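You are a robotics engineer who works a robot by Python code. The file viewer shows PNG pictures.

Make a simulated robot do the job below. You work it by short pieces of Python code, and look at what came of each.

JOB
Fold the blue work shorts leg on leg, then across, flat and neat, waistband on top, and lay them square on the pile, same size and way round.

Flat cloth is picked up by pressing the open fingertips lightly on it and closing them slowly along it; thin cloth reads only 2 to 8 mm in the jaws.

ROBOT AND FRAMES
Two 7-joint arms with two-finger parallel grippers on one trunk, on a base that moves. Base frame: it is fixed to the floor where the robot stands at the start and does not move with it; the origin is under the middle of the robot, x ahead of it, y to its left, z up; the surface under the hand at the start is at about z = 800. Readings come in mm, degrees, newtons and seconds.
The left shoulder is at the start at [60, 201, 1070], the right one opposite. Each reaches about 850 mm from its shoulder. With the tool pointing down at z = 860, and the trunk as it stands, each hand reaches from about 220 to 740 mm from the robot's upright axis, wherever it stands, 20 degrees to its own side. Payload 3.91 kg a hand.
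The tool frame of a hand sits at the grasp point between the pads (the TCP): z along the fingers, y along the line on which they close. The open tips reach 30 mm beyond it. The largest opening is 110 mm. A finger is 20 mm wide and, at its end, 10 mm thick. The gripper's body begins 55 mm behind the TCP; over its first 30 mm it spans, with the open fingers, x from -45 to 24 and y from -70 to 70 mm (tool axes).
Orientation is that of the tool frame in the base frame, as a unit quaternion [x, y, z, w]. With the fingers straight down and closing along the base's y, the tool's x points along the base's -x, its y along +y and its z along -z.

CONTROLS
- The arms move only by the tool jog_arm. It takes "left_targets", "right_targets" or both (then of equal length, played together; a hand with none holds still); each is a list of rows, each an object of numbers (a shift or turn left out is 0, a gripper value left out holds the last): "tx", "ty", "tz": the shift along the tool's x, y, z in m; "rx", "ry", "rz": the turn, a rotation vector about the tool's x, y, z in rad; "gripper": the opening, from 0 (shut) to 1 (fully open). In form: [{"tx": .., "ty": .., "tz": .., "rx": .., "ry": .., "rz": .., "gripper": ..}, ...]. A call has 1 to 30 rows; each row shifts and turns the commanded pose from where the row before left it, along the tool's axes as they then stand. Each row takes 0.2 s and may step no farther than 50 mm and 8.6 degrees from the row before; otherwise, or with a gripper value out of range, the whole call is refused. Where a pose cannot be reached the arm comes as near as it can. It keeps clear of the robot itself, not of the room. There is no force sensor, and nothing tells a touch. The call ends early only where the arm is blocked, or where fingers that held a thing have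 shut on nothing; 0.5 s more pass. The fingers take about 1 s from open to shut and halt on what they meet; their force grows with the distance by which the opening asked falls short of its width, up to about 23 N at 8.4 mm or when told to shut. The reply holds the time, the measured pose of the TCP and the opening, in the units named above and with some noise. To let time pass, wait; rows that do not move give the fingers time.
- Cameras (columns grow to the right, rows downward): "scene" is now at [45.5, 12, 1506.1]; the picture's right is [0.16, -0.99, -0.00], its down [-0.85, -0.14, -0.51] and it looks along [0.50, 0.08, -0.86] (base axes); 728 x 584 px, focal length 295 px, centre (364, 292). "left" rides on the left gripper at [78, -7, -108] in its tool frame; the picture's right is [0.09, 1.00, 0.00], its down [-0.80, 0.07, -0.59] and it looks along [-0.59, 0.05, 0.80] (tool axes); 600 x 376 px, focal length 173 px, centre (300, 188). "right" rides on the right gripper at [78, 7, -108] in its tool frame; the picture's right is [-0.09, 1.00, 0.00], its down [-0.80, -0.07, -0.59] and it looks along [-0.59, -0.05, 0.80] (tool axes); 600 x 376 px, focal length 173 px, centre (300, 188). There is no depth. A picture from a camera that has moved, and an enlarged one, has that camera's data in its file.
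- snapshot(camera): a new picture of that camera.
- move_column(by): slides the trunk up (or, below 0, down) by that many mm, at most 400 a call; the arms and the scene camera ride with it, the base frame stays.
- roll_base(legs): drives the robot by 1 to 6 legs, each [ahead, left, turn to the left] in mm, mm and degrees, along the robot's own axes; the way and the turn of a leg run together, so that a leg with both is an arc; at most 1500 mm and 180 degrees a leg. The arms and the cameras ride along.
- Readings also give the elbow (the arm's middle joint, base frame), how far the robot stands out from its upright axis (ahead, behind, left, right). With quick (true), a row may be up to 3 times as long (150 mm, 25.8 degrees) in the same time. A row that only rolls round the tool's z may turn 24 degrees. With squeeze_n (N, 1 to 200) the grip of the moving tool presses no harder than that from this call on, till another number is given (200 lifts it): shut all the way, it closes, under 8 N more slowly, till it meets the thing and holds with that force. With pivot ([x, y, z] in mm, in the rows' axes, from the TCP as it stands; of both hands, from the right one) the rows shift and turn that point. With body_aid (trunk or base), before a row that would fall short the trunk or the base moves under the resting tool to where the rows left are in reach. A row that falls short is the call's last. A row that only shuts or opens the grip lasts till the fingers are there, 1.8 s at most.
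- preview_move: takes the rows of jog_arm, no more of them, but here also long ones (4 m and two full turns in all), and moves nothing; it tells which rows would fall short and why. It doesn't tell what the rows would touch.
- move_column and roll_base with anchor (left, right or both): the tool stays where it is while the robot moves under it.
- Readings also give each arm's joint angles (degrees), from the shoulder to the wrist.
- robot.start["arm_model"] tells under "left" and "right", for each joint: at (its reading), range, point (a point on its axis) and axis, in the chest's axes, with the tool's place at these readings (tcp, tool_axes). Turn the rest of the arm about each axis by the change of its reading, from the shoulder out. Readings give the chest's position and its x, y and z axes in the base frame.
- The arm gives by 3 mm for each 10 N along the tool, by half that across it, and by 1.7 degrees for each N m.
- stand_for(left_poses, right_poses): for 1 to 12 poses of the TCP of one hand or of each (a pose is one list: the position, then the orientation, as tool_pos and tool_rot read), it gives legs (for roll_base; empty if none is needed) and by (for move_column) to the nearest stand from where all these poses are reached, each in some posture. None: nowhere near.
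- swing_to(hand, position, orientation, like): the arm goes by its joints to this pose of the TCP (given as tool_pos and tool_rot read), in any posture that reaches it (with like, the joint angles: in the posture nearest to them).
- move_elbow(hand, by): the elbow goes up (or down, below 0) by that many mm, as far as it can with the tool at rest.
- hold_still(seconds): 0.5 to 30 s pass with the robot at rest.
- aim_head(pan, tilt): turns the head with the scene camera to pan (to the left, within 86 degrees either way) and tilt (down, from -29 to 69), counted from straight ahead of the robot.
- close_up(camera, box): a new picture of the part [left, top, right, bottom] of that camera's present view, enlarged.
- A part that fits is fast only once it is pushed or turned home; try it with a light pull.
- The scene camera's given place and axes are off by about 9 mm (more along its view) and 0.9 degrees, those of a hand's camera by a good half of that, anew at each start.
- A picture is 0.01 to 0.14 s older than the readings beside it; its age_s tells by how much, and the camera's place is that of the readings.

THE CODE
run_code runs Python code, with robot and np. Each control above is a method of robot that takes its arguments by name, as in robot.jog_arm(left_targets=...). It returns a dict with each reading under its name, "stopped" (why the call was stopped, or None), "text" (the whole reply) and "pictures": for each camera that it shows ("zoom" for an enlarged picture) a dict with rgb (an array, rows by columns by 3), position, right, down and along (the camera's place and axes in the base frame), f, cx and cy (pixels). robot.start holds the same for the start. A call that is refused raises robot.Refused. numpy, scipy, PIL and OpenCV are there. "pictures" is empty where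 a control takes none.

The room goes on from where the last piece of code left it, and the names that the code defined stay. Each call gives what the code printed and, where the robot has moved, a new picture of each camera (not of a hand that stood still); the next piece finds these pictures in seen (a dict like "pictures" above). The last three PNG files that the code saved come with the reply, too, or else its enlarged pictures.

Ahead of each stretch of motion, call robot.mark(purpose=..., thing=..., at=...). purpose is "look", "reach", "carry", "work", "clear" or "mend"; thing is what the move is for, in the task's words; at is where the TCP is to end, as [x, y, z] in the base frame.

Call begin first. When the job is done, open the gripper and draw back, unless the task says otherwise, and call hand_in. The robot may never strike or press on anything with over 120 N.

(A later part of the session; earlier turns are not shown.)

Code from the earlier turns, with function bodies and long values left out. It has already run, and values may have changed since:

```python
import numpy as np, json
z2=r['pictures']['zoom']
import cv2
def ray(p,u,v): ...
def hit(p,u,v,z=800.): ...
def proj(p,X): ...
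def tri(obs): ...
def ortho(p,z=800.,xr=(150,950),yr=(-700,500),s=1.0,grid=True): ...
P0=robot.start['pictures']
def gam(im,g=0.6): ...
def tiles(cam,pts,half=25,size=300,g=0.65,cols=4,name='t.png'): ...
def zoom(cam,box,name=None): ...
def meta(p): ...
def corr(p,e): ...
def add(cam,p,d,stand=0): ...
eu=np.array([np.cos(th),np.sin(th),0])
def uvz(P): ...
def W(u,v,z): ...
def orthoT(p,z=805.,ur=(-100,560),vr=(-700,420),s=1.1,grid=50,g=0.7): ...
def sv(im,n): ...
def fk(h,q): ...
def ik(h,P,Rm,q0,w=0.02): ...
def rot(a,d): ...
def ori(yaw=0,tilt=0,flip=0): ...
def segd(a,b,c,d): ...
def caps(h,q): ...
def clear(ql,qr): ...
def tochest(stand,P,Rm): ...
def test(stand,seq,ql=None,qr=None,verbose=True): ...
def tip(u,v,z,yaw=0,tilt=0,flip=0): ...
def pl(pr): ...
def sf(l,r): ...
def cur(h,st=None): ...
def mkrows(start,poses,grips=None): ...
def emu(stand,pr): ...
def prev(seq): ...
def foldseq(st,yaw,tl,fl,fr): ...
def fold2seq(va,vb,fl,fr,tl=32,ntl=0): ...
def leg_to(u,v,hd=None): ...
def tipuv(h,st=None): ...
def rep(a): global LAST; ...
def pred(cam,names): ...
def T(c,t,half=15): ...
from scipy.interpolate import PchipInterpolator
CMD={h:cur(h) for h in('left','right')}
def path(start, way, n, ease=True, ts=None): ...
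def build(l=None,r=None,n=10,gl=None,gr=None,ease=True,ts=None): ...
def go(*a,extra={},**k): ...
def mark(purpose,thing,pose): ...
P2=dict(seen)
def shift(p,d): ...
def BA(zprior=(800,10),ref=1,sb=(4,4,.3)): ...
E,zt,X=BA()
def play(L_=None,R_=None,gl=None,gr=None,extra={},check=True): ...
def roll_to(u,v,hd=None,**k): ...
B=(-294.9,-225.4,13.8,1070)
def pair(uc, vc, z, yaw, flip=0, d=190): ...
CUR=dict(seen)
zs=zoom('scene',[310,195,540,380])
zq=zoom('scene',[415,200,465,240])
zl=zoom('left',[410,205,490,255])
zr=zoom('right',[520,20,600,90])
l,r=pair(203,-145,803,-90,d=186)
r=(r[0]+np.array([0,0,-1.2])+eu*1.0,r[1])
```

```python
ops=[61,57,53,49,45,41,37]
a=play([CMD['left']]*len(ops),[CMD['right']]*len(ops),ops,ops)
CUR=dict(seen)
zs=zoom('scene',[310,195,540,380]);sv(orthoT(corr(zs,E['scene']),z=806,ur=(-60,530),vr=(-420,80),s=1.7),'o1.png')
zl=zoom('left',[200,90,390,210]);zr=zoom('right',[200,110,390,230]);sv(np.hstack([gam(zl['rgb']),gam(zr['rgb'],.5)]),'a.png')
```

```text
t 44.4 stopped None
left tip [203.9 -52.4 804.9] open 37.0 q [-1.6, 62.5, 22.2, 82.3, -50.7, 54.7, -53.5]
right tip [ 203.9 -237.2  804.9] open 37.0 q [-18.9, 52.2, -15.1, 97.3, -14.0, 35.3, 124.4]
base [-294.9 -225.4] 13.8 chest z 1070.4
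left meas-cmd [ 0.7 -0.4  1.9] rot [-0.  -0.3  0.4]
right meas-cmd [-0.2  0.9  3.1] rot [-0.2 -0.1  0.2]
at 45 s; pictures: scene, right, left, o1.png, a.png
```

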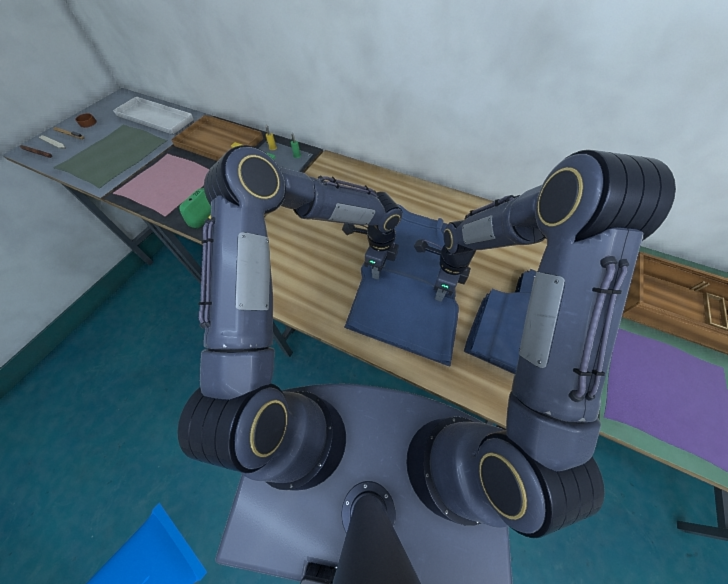

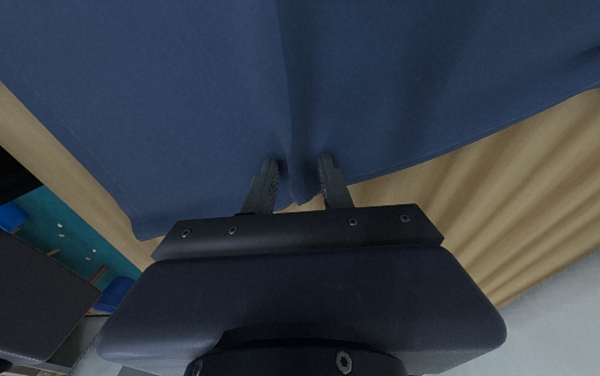

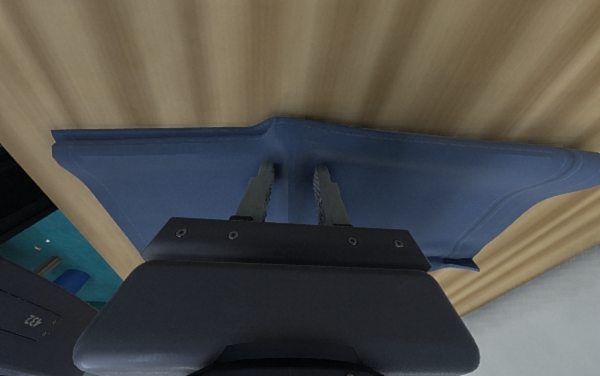

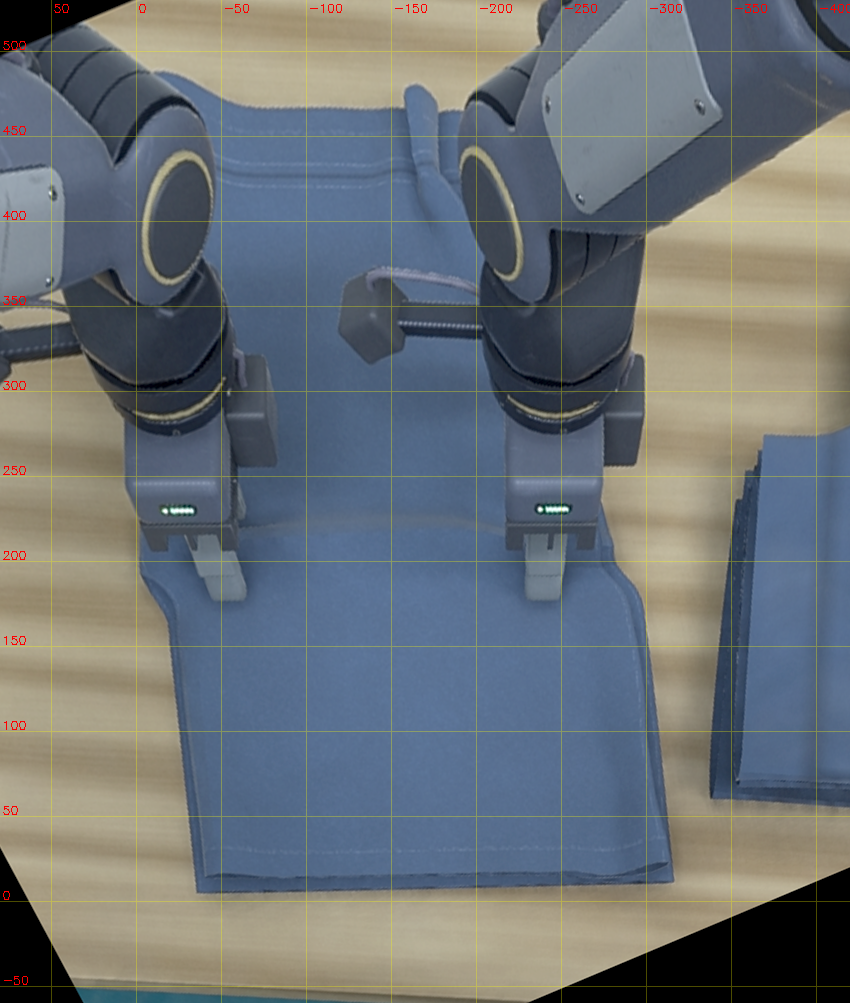

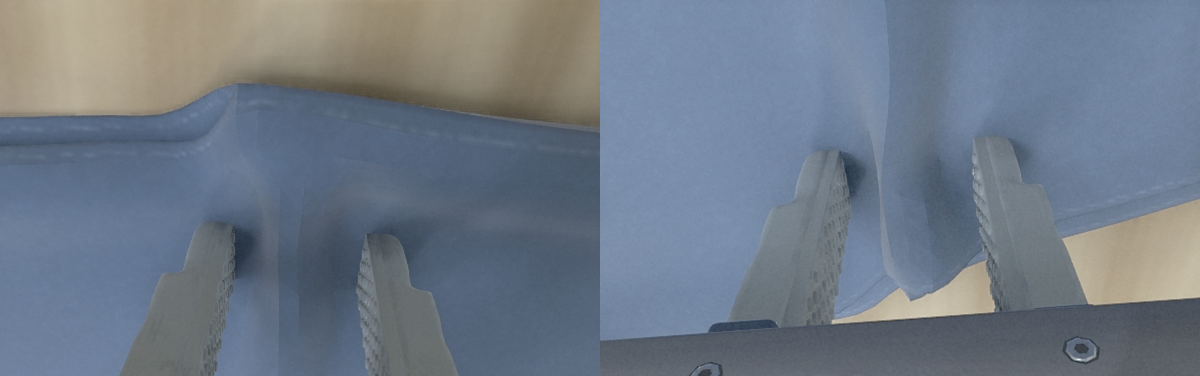

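```python
ops=[33,29,25,21,17,13,0,0,0]
a=play([CMD['left']]*len(ops),[CMD['right']]*len(ops),ops,ops)
CUR=dict(seen)
zs=zoom('scene',[310,195,540,380]);sv(orthoT(corr(zs,E['scene']),z=806,ur=(-60,530),vr=(-420,80),s=1.7),'o1.png')
zl=zoom('left',[200,90,390,210]);zr=zoom('right',[200,110,390,230]);sv(np.hstack([gam(zl['rgb']),gam(zr['rgb'],.5)]),'a.png')
```

```text
t 48.7 stopped None
left tip [203.9 -52.9 805.9] open 8.0 q [-1.5, 62.3, 22.3, 82.7, -50.7, 54.2, -53.5]
right tip [ 204.6 -237.   806.6] open 10.8 q [-18.9, 51.9, -15.2, 97.4, -13.8, 35.2, 124.4]
base [-294.9 -225.4] 13.8 chest z 1070.4
left meas-cmd [ 0.5 -0.8  2.9] rot [-0.4 -0.6  0.2]
right meas-cmd [0.3 0.9 4.8] rot [ 0.  -0.4 -0.1]
at 49 s; pictures: scene, right, left, o1.png, a.png
```

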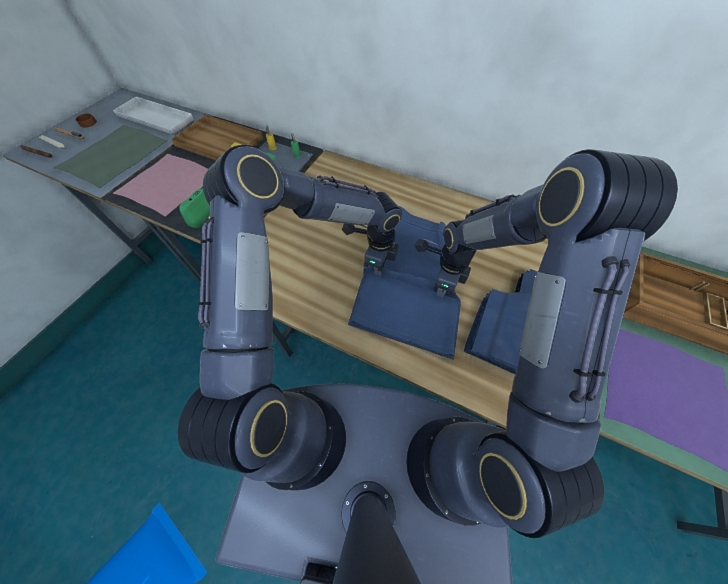

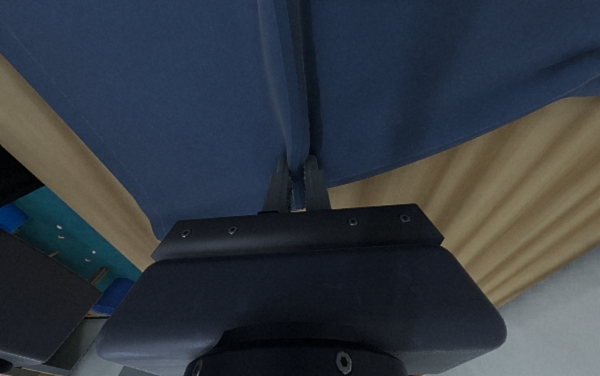

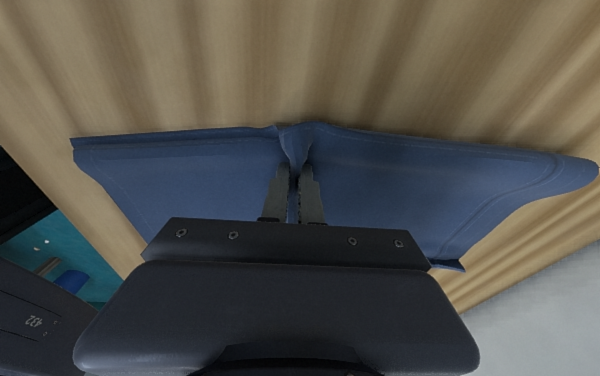

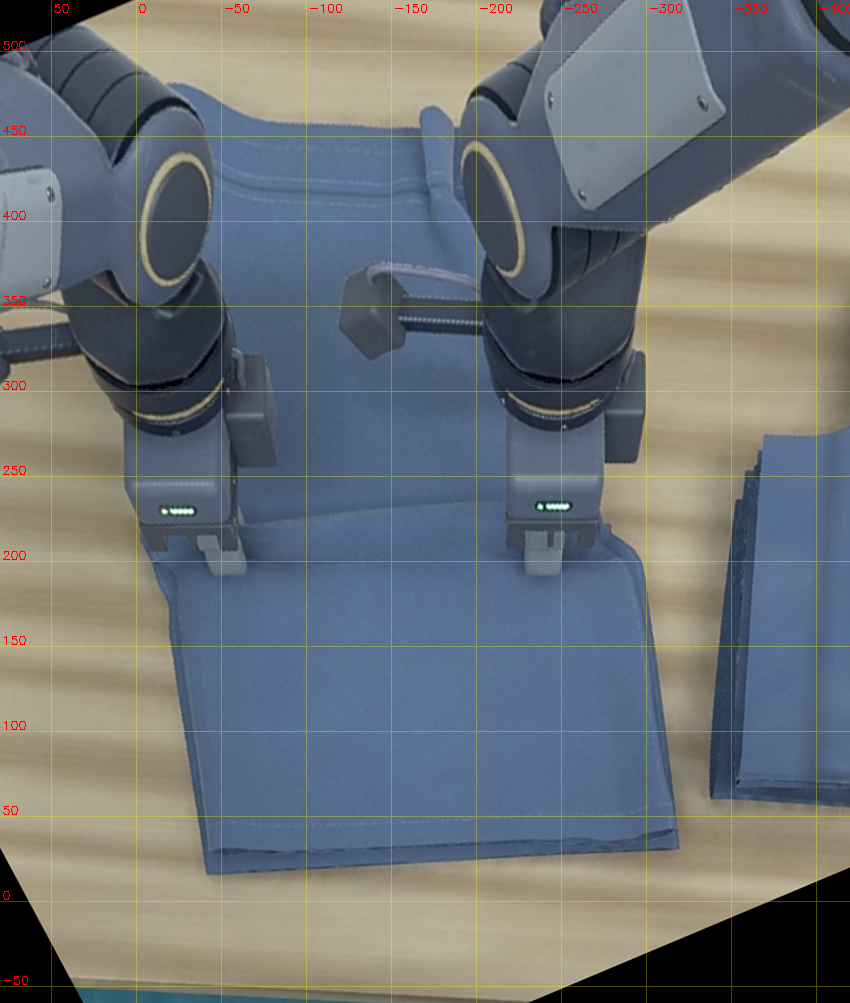

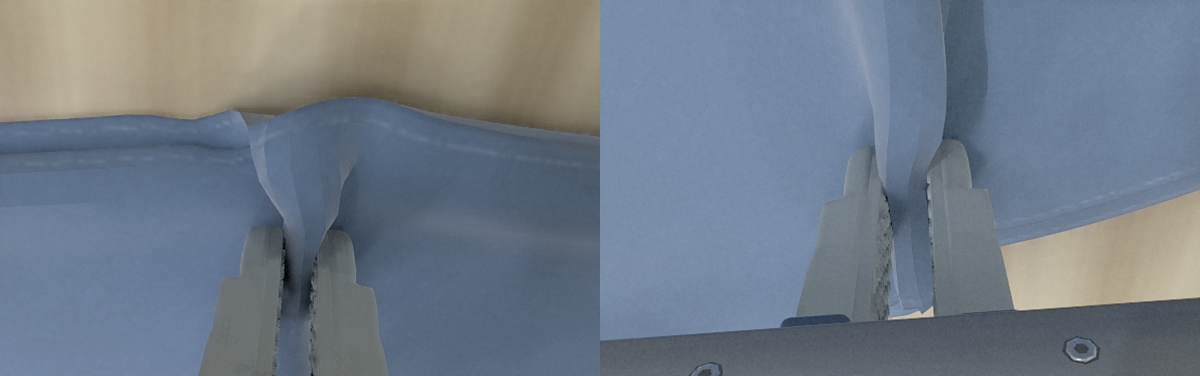

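```python
mark('work','blue work shorts, fold across',pair(203,-145,1075,-90,d=186)[0])
l,r=pair(203,-145,900,-90,d=186)
a=go([l],[r],n=7)
CUR=dict(seen)
zs=zoom('scene',[310,195,540,380]);sv(gam(zs['rgb']),'o1.png')
zl=zoom('left',[170,50,420,206]);zr=zoom('right',[170,70,420,226]);sv(np.hstack([gam(zl['rgb']),gam(zr['rgb'],.5)]),'a.png')
```

```text
t 50.7 stopped None
left tip [203.3 -52.1 900.3] open 7.8 q [-2.3, 52.9, 27.7, 81.9, -45.6, 65.1, -56.4]
right tip [ 202.3 -237.9  901.3] open 10.5 q [-23.9, 40.0, -16.0, 96.9, -12.9, 48.6, 123.8]
base [-294.9 -225.4] 13.8 chest z 1069.6
left meas-cmd [ 0.  -0.1  0.3] rot [-0.2 -0.5  0.2]
right meas-cmd [-0.8  0.1  1.3] rot [-0.2 -0.1  0. ]
at 51 s; pictures: scene, right, left, o1.png, a.png
```

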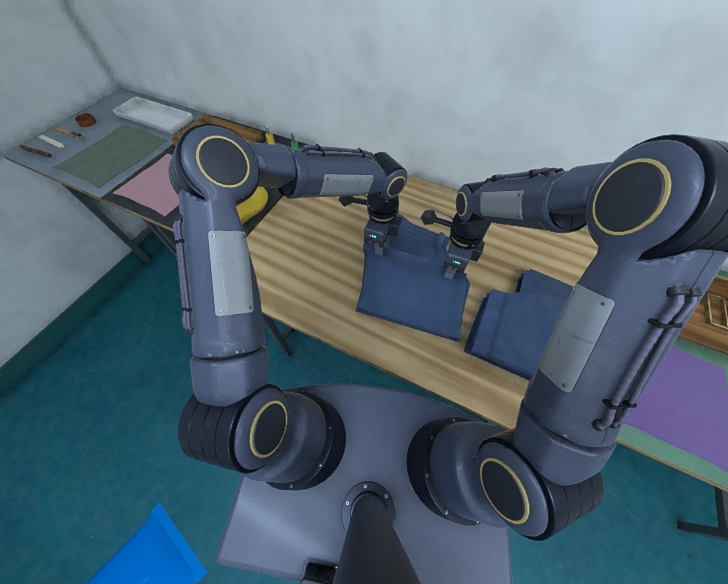

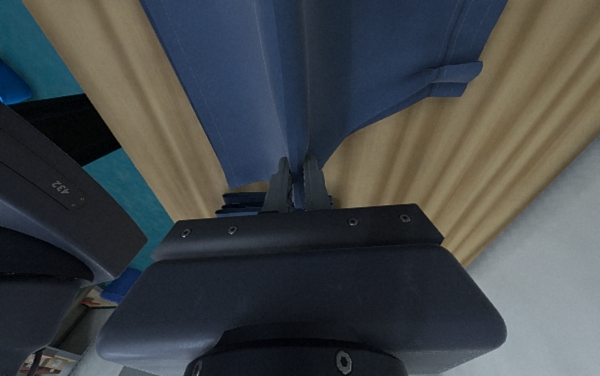

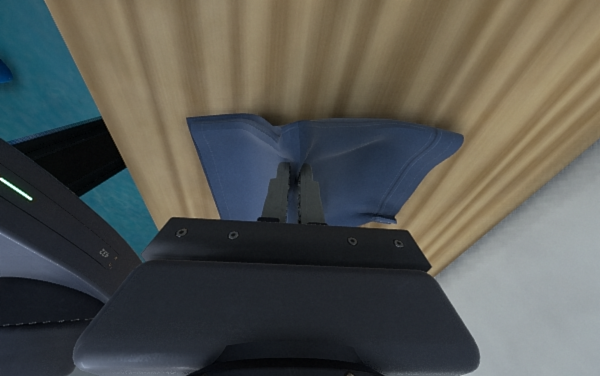

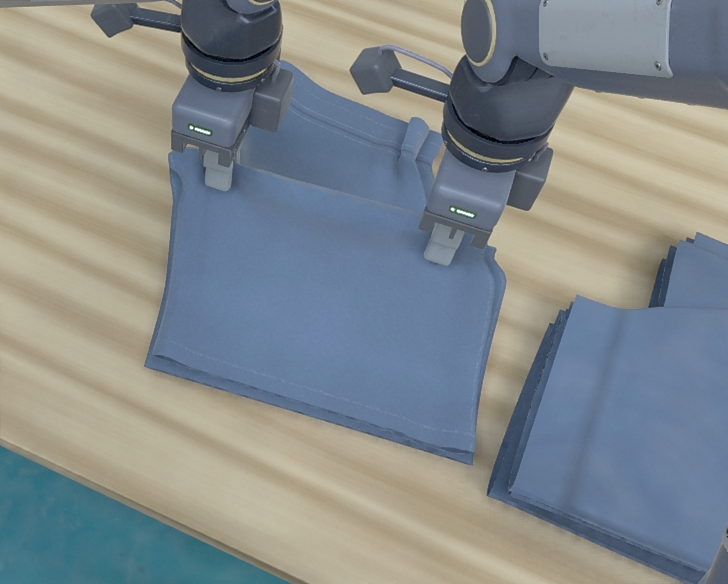

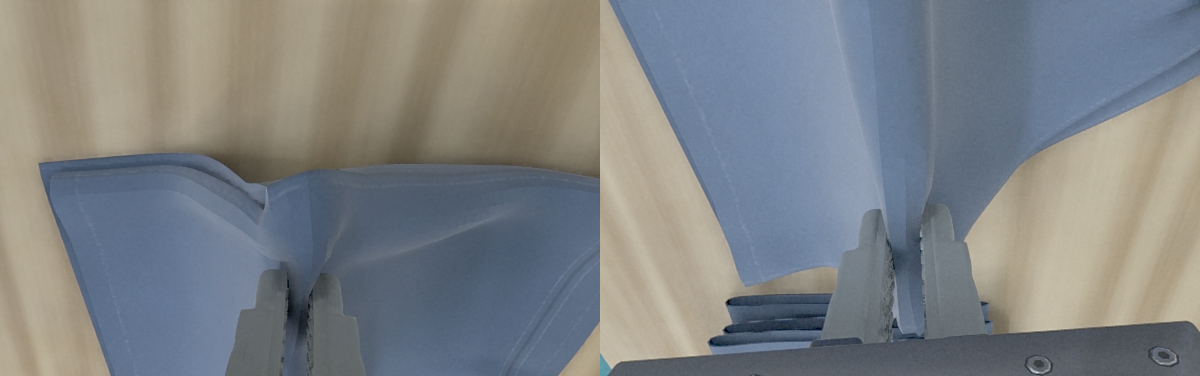

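```python
def pairpath(keys,n,ts=None,ease=True):
    keys=np.array(keys,float);ts=np.linspace(0,1,len(keys)) if ts is None else np.array(ts,float)
    s=np.arange(1,n+1)/n
    if ease: s=0.4*s+0.6*(0.5-0.5*np.cos(np.pi*s))
    K=PchipInterpolator(ts,keys)(np.clip(s,0,1));ps=[pair(*k,d=186) for k in K]
    return [p[0] for p in ps],[p[1] for p in ps]
Lp,Rp=pairpath([(203,-145,900,-90,0),(203,-145,1045,-90,0),(204,-147,1076,-78,0),(208,-165,1078,-3.3,0)],28,ts=[0,.32,.45,1])
a=play(Lp,Rp)
```

```text
t 56.6 stopped None
left tip [ 114.6 -160.1 1078.3] open 7.0 q [-28.1, 33.8, 19.0, 83.0, -25.0, 80.4, 36.3]
right tip [ 299.9 -169.6 1079.1] open 8.8 q [-19.1, 49.0, 2.4, 46.8, -20.6, 91.5, 38.5]
base [-294.9 -225.4] 13.8 chest z 1069.8
left meas-cmd [-0.7 -0.4  0.3] rot [-0.2 -0.3  0.4]
right meas-cmd [-1.   0.8  1.1] rot [0.  0.  0.1]
at 57 s; pictures: scene, right, left
```

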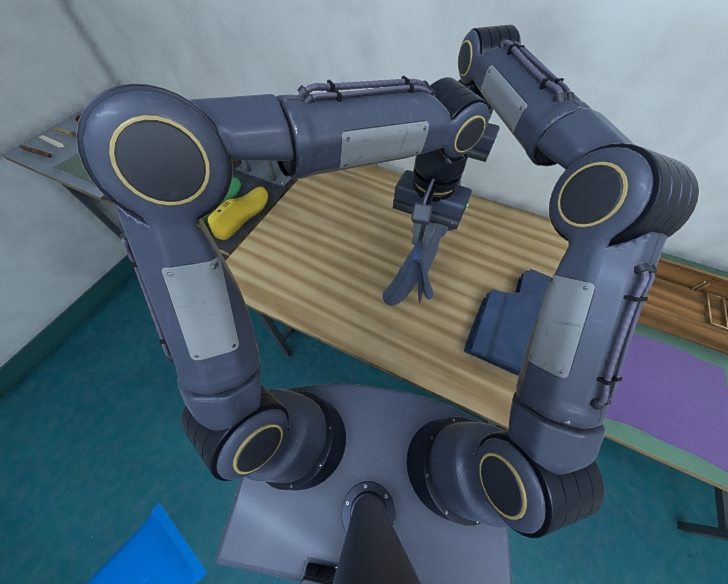

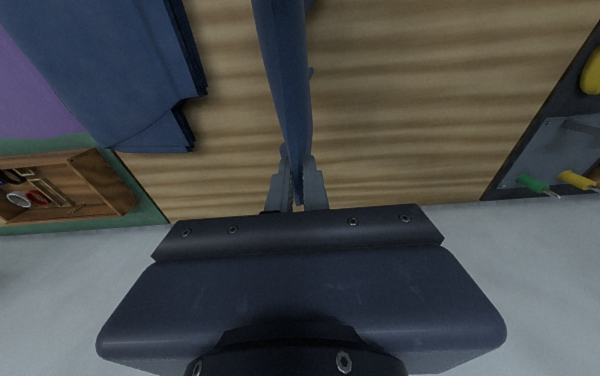

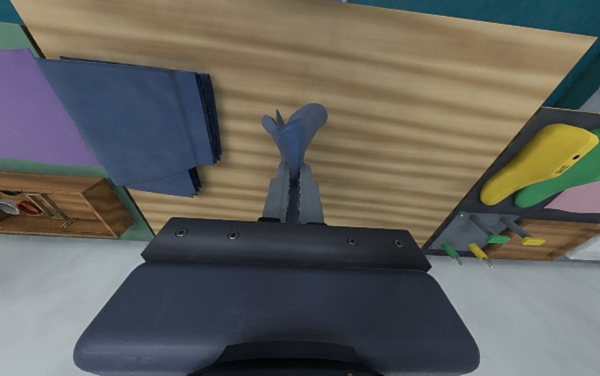

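```python
CUR=dict(seen);P5=dict(seen)
zs=zoom('scene',[360,215,480,320]);zl=zoom('left',[235,90,355,180])
sv(np.hstack([gam(zs['rgb']),cv2.resize(gam(zl['rgb'],.55),None,fx=584/376,fy=584/376)[:,150:800]]),'a.png')
zl2=zoom('left',[20,45,250,205]);zr2=zoom('right',[0,0,250,170])
sv(np.hstack([orthoT(corr(zl2,E['left']),z=841,ur=(0,400),vr=(-680,-300),s=1.7),orthoT(corr(zr2,E['right']),z=841,ur=(0,400),vr=(-680,-300),s=1.7,g=.55)]),'o1.png')
print('waist crease corner',uvz(tri([(corr(zs,E['scene']),*((np.array([389,302])-[364,292])*zs['f']/295.2+[zs['cx'],zs['cy']])),(corr(CUR['left'],E['left']),317,104)])[0]))
```

```text
waist crease corner [  99.4 -122.8  846.1]
at 58 s; pictures: a.png, o1.png
```

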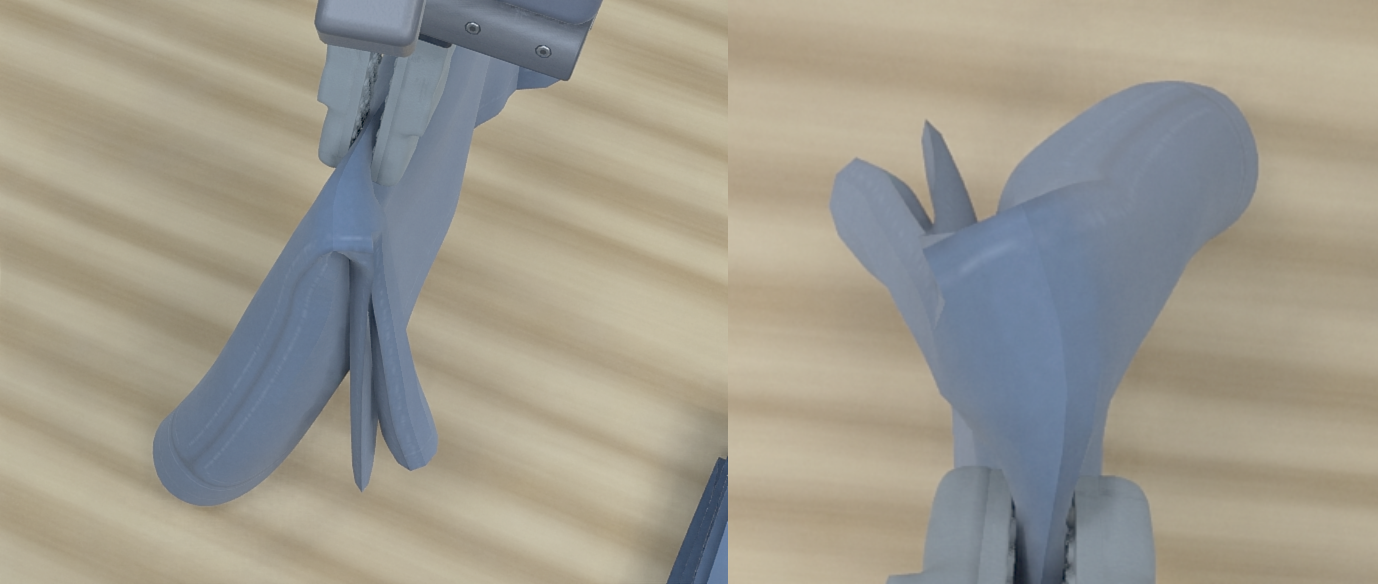

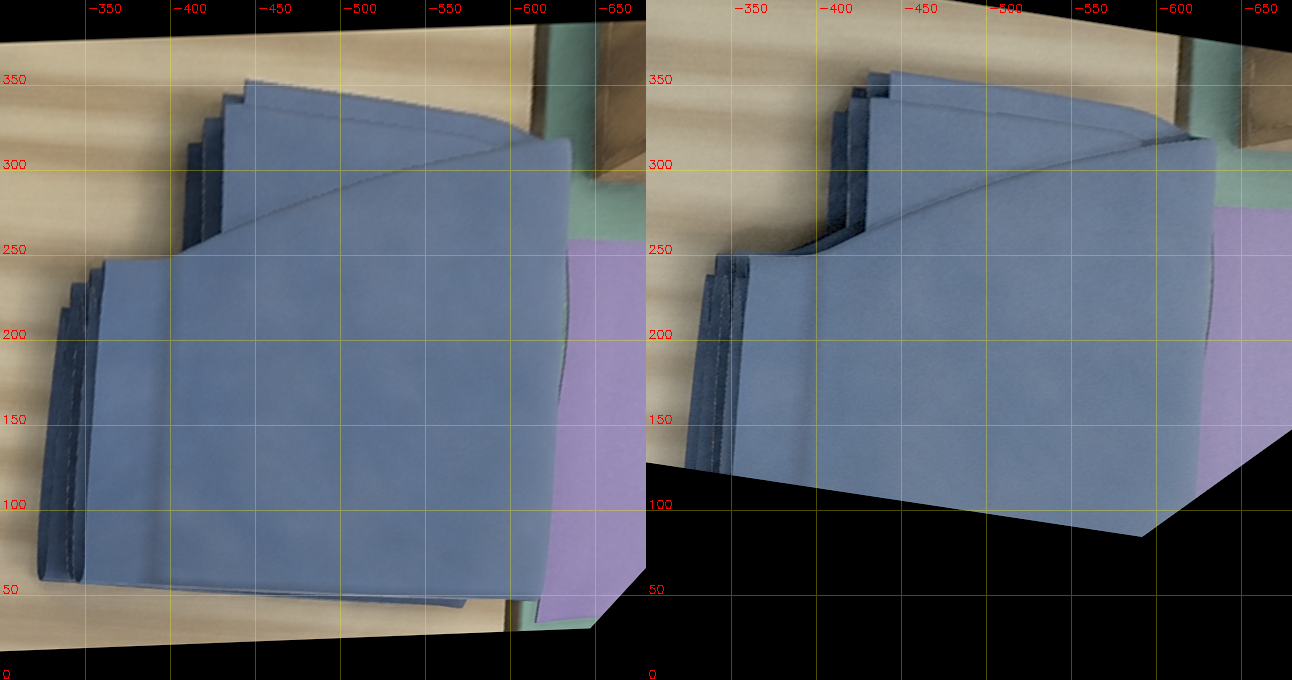

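```python
L2=corr(P2['left'],E['left']);L0=corr(P0['left'],E['left']);Rr0=corr(P0['right'],E['right'])
for z in (200,280,350):
    pts=[uvz(hit(L2,u,v,z))[:2]-np.array([-282.6,-1.5]) for u,v in [(135,10),(155,38),(185,54),(215,56),(250,52),(280,42),(293,22)]]
    print(z,np.array(pts).round(0).tolist())
C=(-311,-493,13.8,1070)
keys=[(207,-178,1030,-3.3,2),(206,-195,990,-3.3,4),(204,-230,968,-3.3,7),(202,-268,945,-3.3,10),(201,-298,905,-3.3,12)]
seq=[(B,*pair(*k,d=186)) for k in keys]+[(C,*pair(*k,d=186)) for k in [(186,-585,885,-3.3,20),(185,-600,858,-3.3,28),(183,-640,875,-3.3,22),(183,-650,920,-3.3,12)]]
prev(seq)
```

```text
200 [[157.0, -248.0], [222.0, -211.0], [257.0, -121.0], [253.0, -15.0], [229.0, 111.0], [191.0, 217.0], [135.0, 259.0]]
280 [[166.0, -194.0], [224.0, -161.0], [256.0, -80.0], [251.0, 15.0], [230.0, 129.0], [196.0, 224.0], [146.0, 262.0]]
350 [[174.0, -146.0], [226.0, -116.0], [254.0, -44.0], [251.0, 42.0], [231.0, 145.0], [200.0, 231.0], [156.0, 264.0]]
every row is in reach
at 58 s; pictures: scene
```

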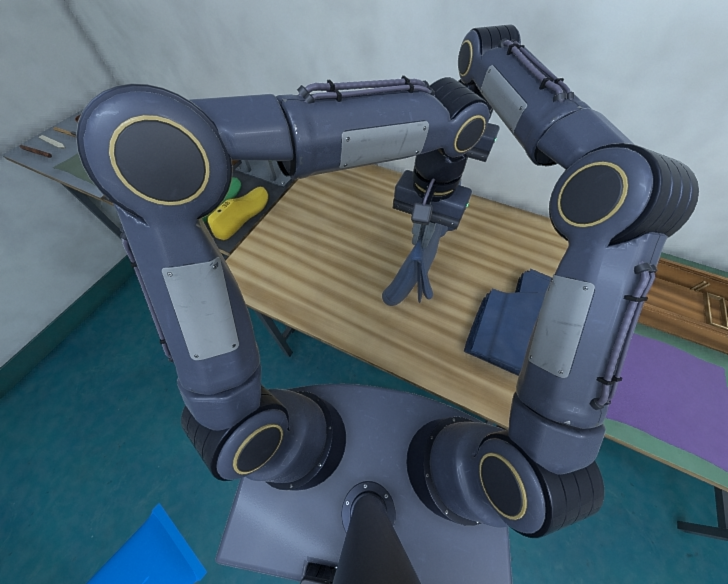

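```python
mark('carry','folded blue work shorts, onto the pile',pair(185,-598,860,-3.3,25,d=186)[0])
Lp,Rp=pairpath([(208,-165,1078,-3.3,0)]+keys,16,ts=[0,.21,.4,.58,.77,1])
a=play(Lp,Rp)
CUR=dict(seen)
zs=zoom('scene',[350,215,530,370]);zl=zoom('left',[200,70,440,220])
sv(gam(zs['rgb']),'a.png');sv(cv2.resize(gam(zl['rgb'],.55),None,fx=1.7,fy=1.7,interpolation=cv2.INTER_CUBIC),'b.png')
```

```text
t 62.7 stopped None
left tip [ 108.3 -293.3  905.5] open 6.8 q [-45.5, 63.0, 13.2, 76.6, -34.9, 70.7, 56.9]
right tip [ 293.6 -304.   906.3] open 8.8 q [7.2, 40.7, 5.8, 83.1, -15.8, 53.0, 22.6]
base [-294.9 -225.5] 13.8 chest z 1069.8
left meas-cmd [ 0.1 -0.7  0.5] rot [ 0.1 -0.2 -0.1]
right meas-cmd [-0.5 -0.5  1.4] rot [-0.4 -0.2 -0.1]
at 63 s; pictures: scene, right, left, a.png, b.png
```

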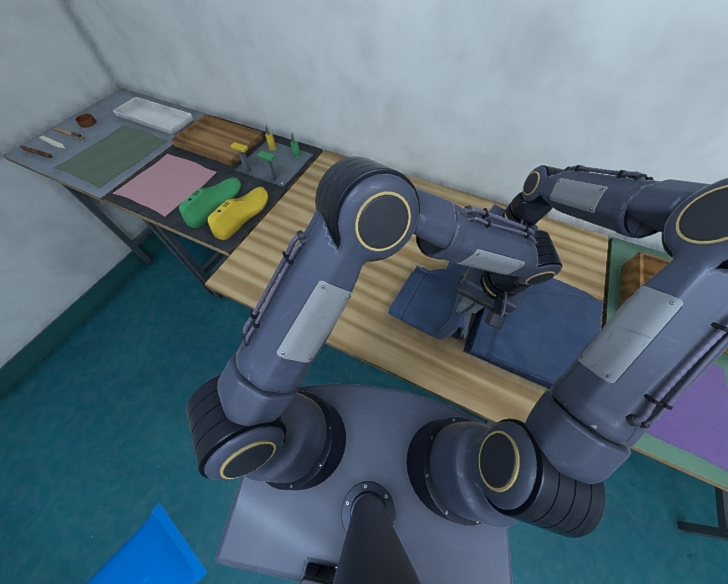

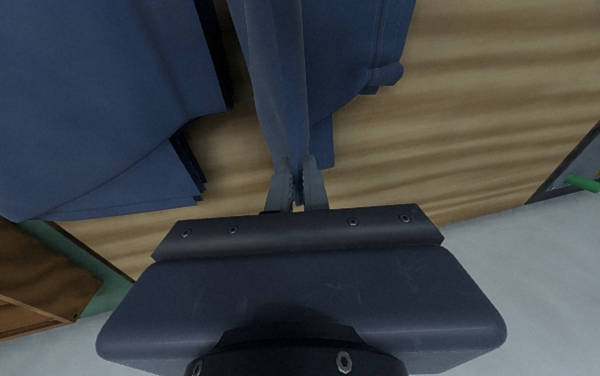

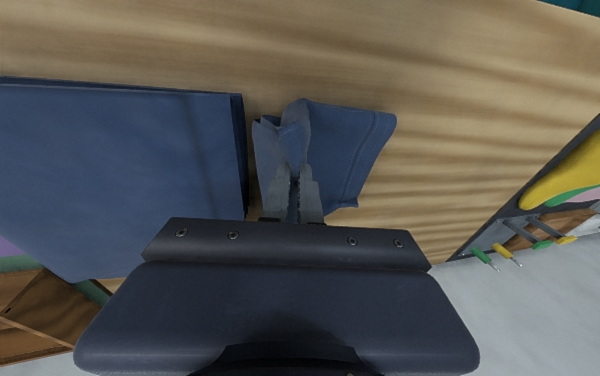

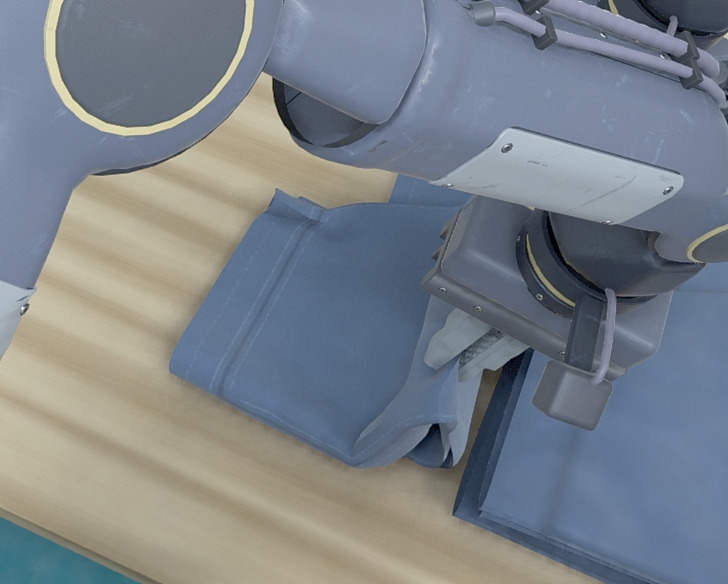

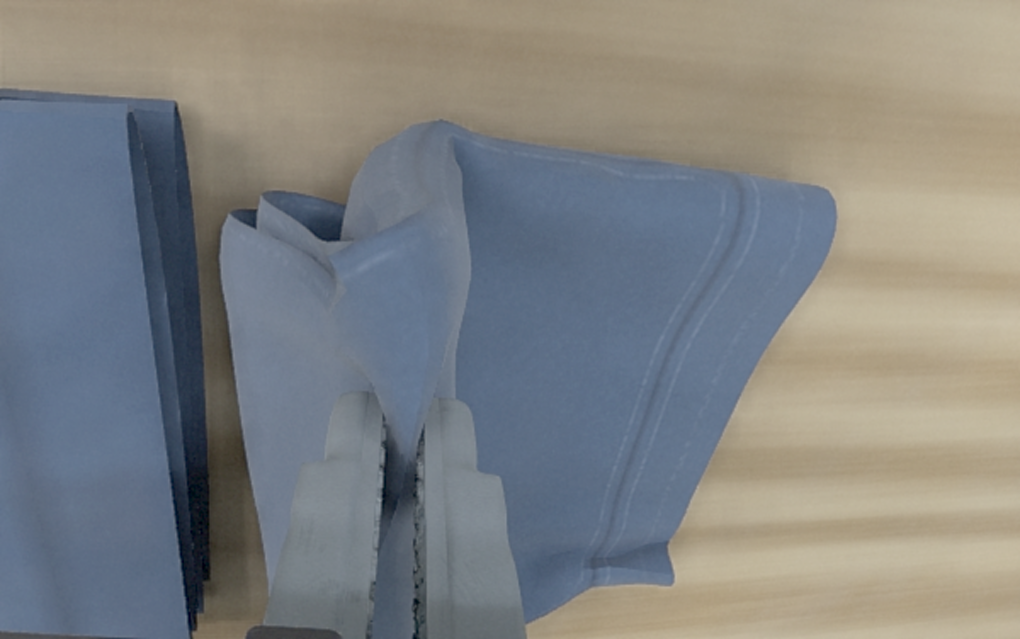

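```python
sv(orthoT(corr(zs,E['scene']),z=806,ur=(0,400),vr=(-420,-80),s=2),'o1.png')
a=roll_to(-294.9-14,-225.5-248)
CUR=dict(seen)
```

```text
t 65.1 stopped None
left tip [  94.7 -546.4  905.5] open 7.0 q [-45.5, 63.0, 13.1, 76.5, -35.0, 70.8, 56.8]
right tip [ 279.5 -557.6  906.4] open 8.8 q [7.4, 40.8, 5.9, 82.9, -15.6, 53.3, 22.1]
base [-314.6 -477.1] 13.8 chest z 1069.8
left meas-cmd [ 0.5 -0.8  0.5]
right meas-cmd [-0.3 -0.5  1.5]
at 65 s; pictures: scene, right, left, o1.png
```

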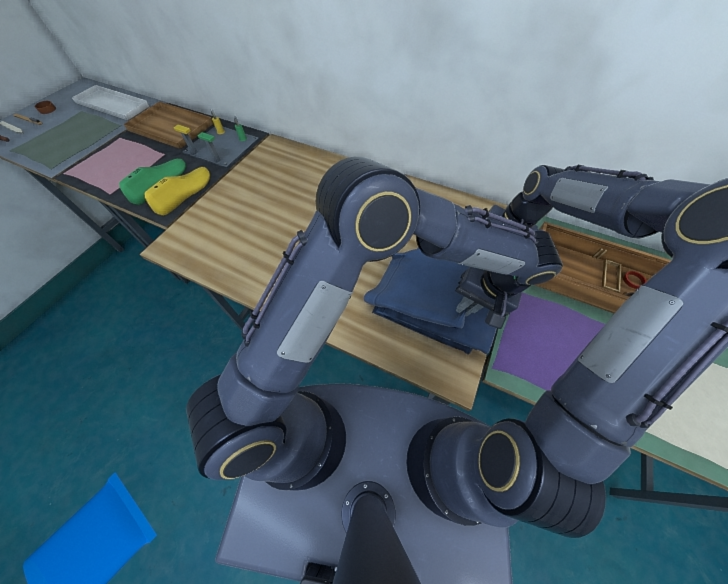

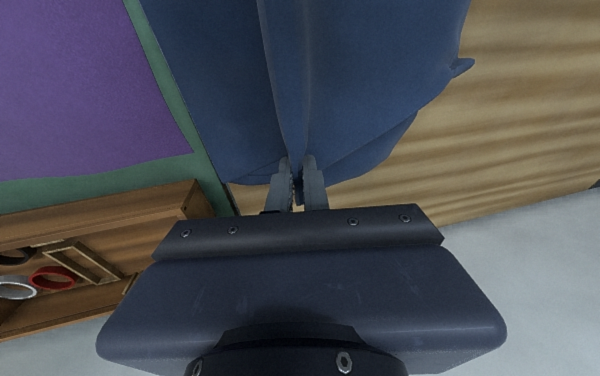

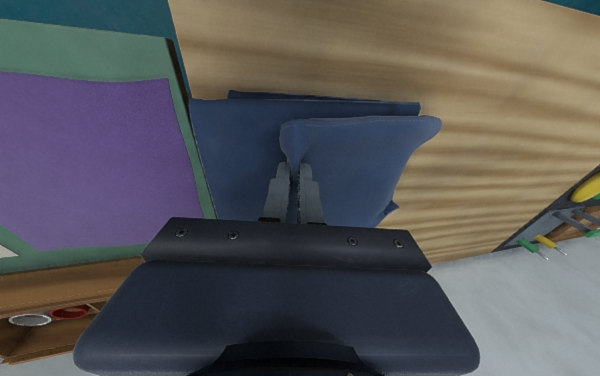

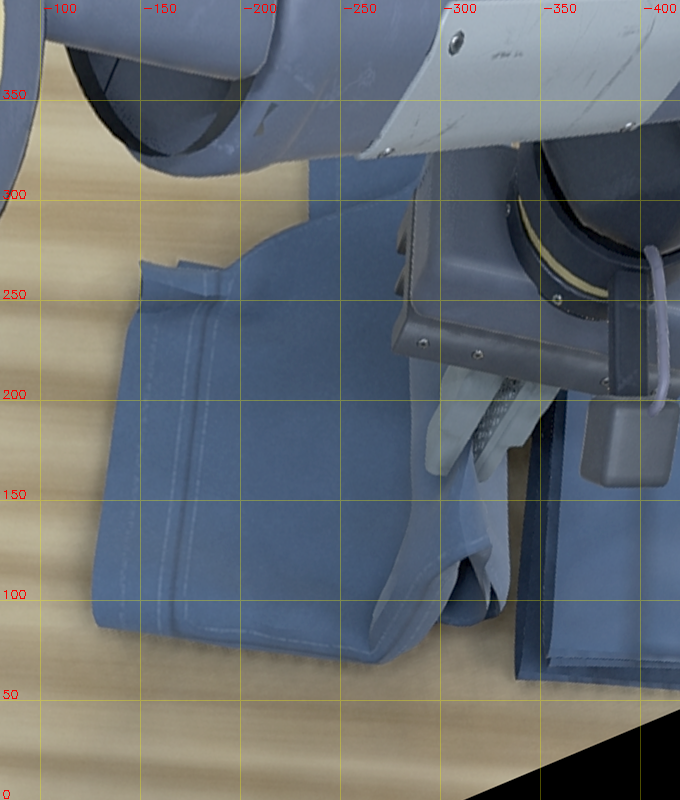

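```python
CUR=dict(seen);P6=dict(seen)
zs=zoom('scene',[350,235,515,367]);zl=zoom('left',[175,70,455,245]);zr=zoom('right',[190,0,500,200])
def outline(im,ur,vr,s,col=(255,0,0)):
    pts=np.array([(58,-347),(250,-361),(252,-402),(316,-632),(47,-617)])
    q=np.stack([(vr[1]-pts[:,1])*s,(ur[1]-pts[:,0])*s],1).astype(np.int32);cv2.polylines(im,[q],True,col,1);return im
ur,vr,s=(0,400),(-660,-280),1.7
sv(np.hstack([outline(orthoT(corr(z,E[c]),z=848,ur=ur,vr=vr,s=s,g=.6),ur,vr,s) for z,c in((zs,'scene'),(zl,'left'))]),'o1.png')
sv(outline(orthoT(corr(zr,E['right']),z=846,ur=ur,vr=vr,s=s,g=.55),ur,vr,s),'o2.png')
sv(np.hstack([gam(zs['rgb']),cv2.resize(gam(zl['rgb'],.55),None,fx=584/376,fy=584/376)]),'a.png')
```

```text
at 66 s; pictures: o1.png, o2.png, a.png
```

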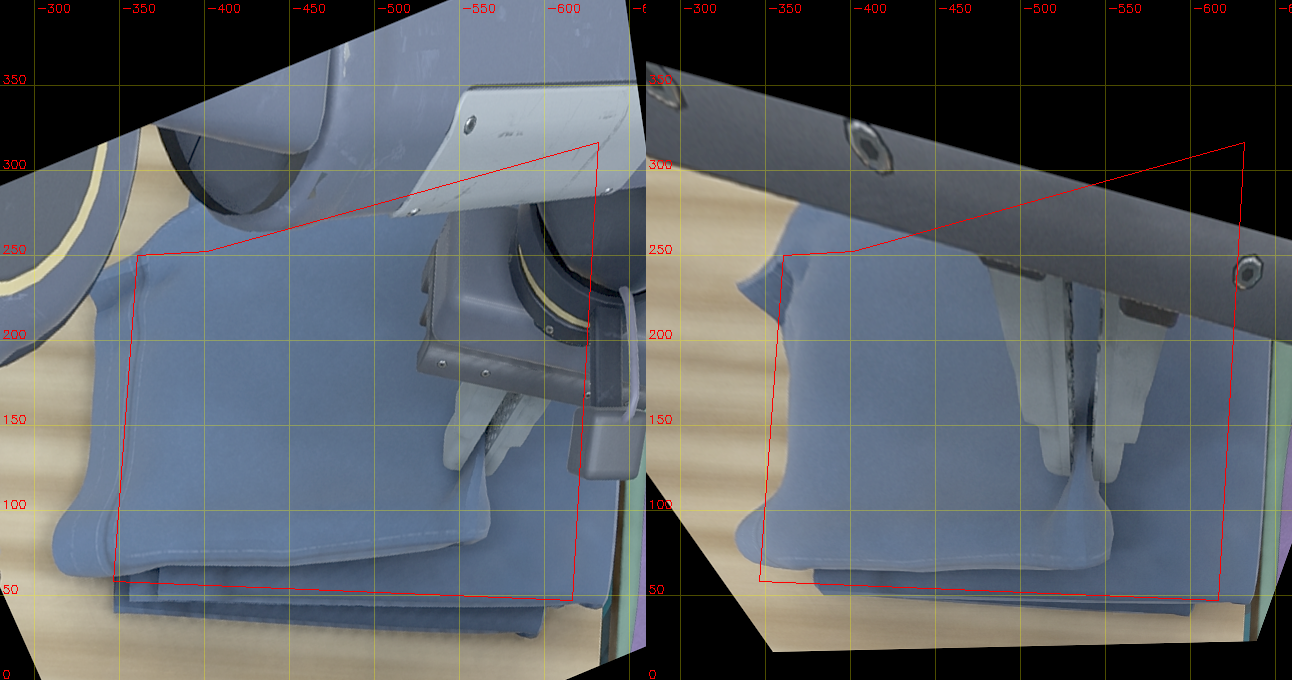

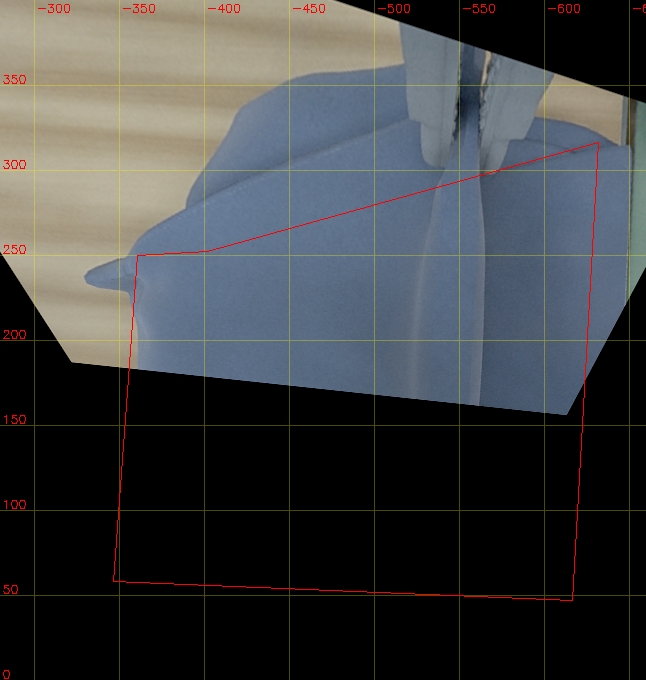

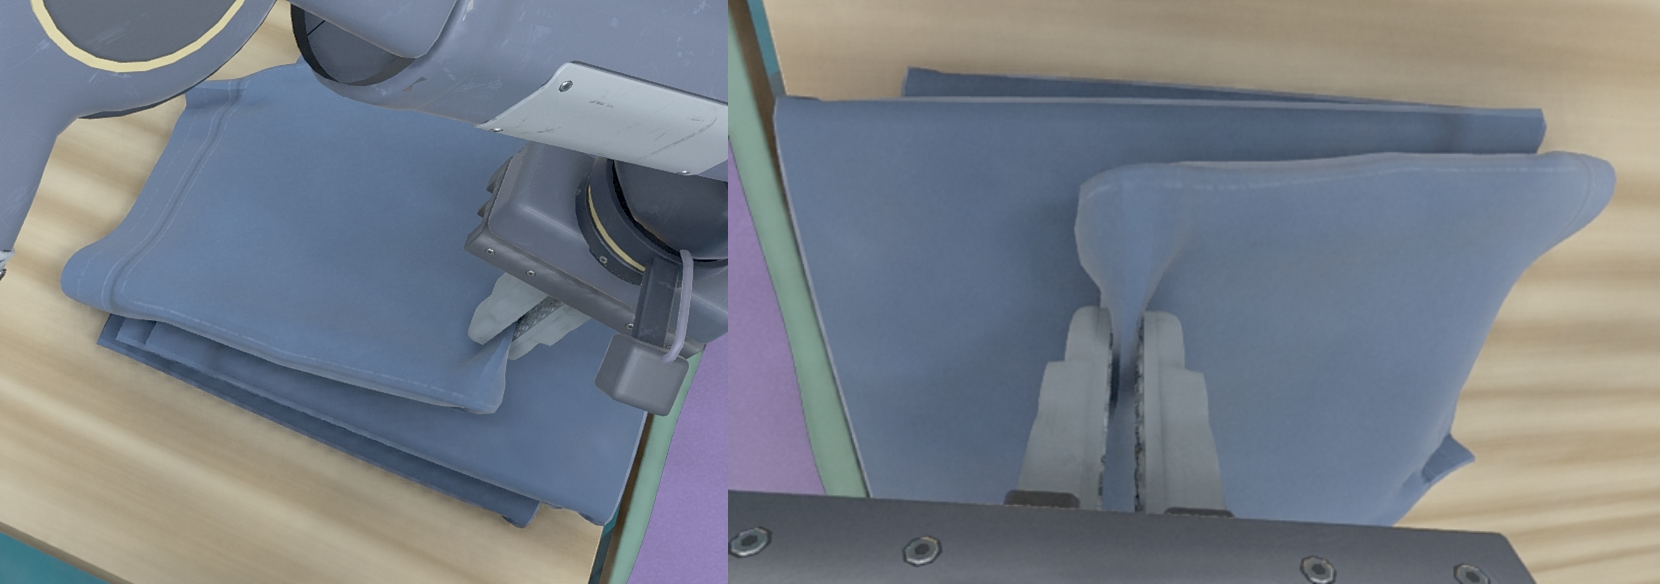

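```python
S6=corr(CUR['scene'],E['scene']);L6=corr(CUR['left'],E['left'])
tiles('scene',[(471,409),(140,254),(373,312),(384,312),(470,353),(486,353)],half=12,cols=6,size=240,name='t1.png')
tiles('left',[(228,98),(190,99),(419,108),(229,90)],half=12,cols=4,size=240,name='t2.png')
print('table corners',uvz(hit(S6,471,409,799)),uvz(hit(S6,140,254,799)))
sv(np.hstack([orthoT(corr(z2,E['scene']),z=803,ur=(-100,400),vr=(-700,-280),s=1.5,g=.6),orthoT(corr(zoom('scene',[350,235,560,420]),E['scene']),z=803,ur=(-100,400),vr=(-700,-280),s=1.5,g=.6)]),'o1.png')
```

```text
table corners [ -77.8 -638.5  799. ] [-23.6 389.8 799. ]
at 66 s; pictures: t1.png, t2.png, o1.png
```

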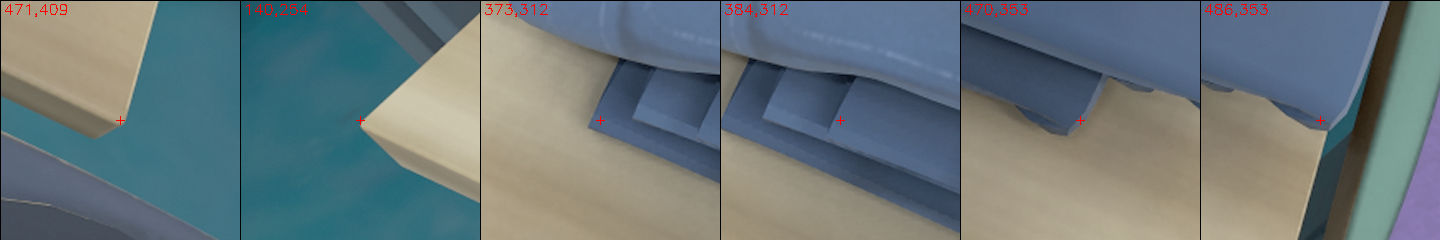

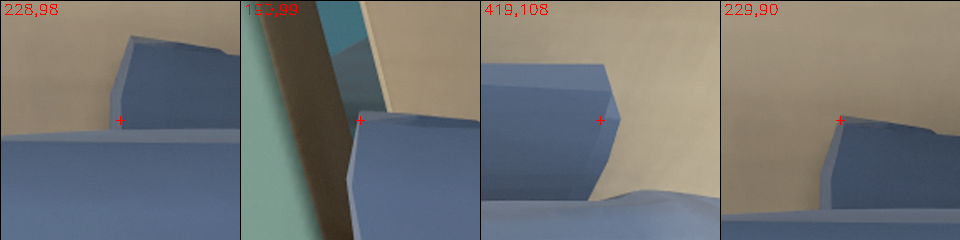

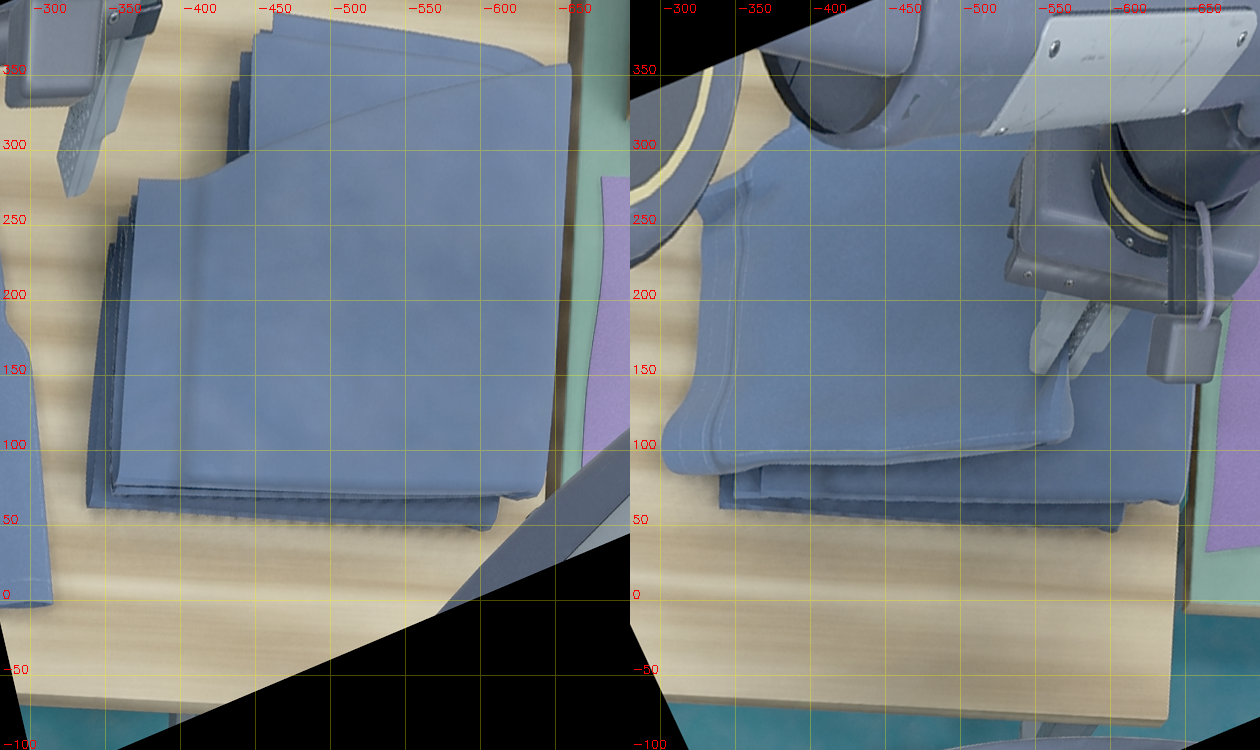

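```python
def refpts():
    p=corr(seen['scene'],E['scene']);return p
Lp,Rp=pairpath([(187,-551.5,905,-3.2,12),(184,-577,897,-3.2,17)],6)
a=play(Lp,Rp)
CUR=dict(seen)
zs2=zoom('scene',[350,235,515,367])
sv(np.hstack([orthoT(corr(z,E['scene']),z=843,ur=(0,330),vr=(-680,-290),s=1.7,g=.6) for z in (zs,zs2)]),'o1.png')
zl2=zoom('left',[175,70,455,245])
sv(np.hstack([orthoT(corr(z,E['left']),z=843,ur=(0,330),vr=(-680,-290),s=1.7,g=.6) for z in (zl,zl2)]),'o2.png')
```

```text
t 67.1 stopped None
left tip [  91.6 -571.8  897.6] open 6.8 q [-50.5, 69.0, 11.7, 68.8, -35.2, 76.8, 58.7]
right tip [ 276.4 -582.2  899.2] open 8.8 q [14.8, 39.5, 8.9, 84.9, -11.6, 51.1, 14.4]
base [-314.6 -477.1] 13.9 chest z 1069.8
left meas-cmd [ 0.3 -0.1  0.6] rot [ 0.2 -0.3 -0.1]
right meas-cmd [-0.3  0.1  2.2] rot [-0.2  0.2  0.2]
at 67 s; pictures: scene, right, left, o1.png, o2.png
```

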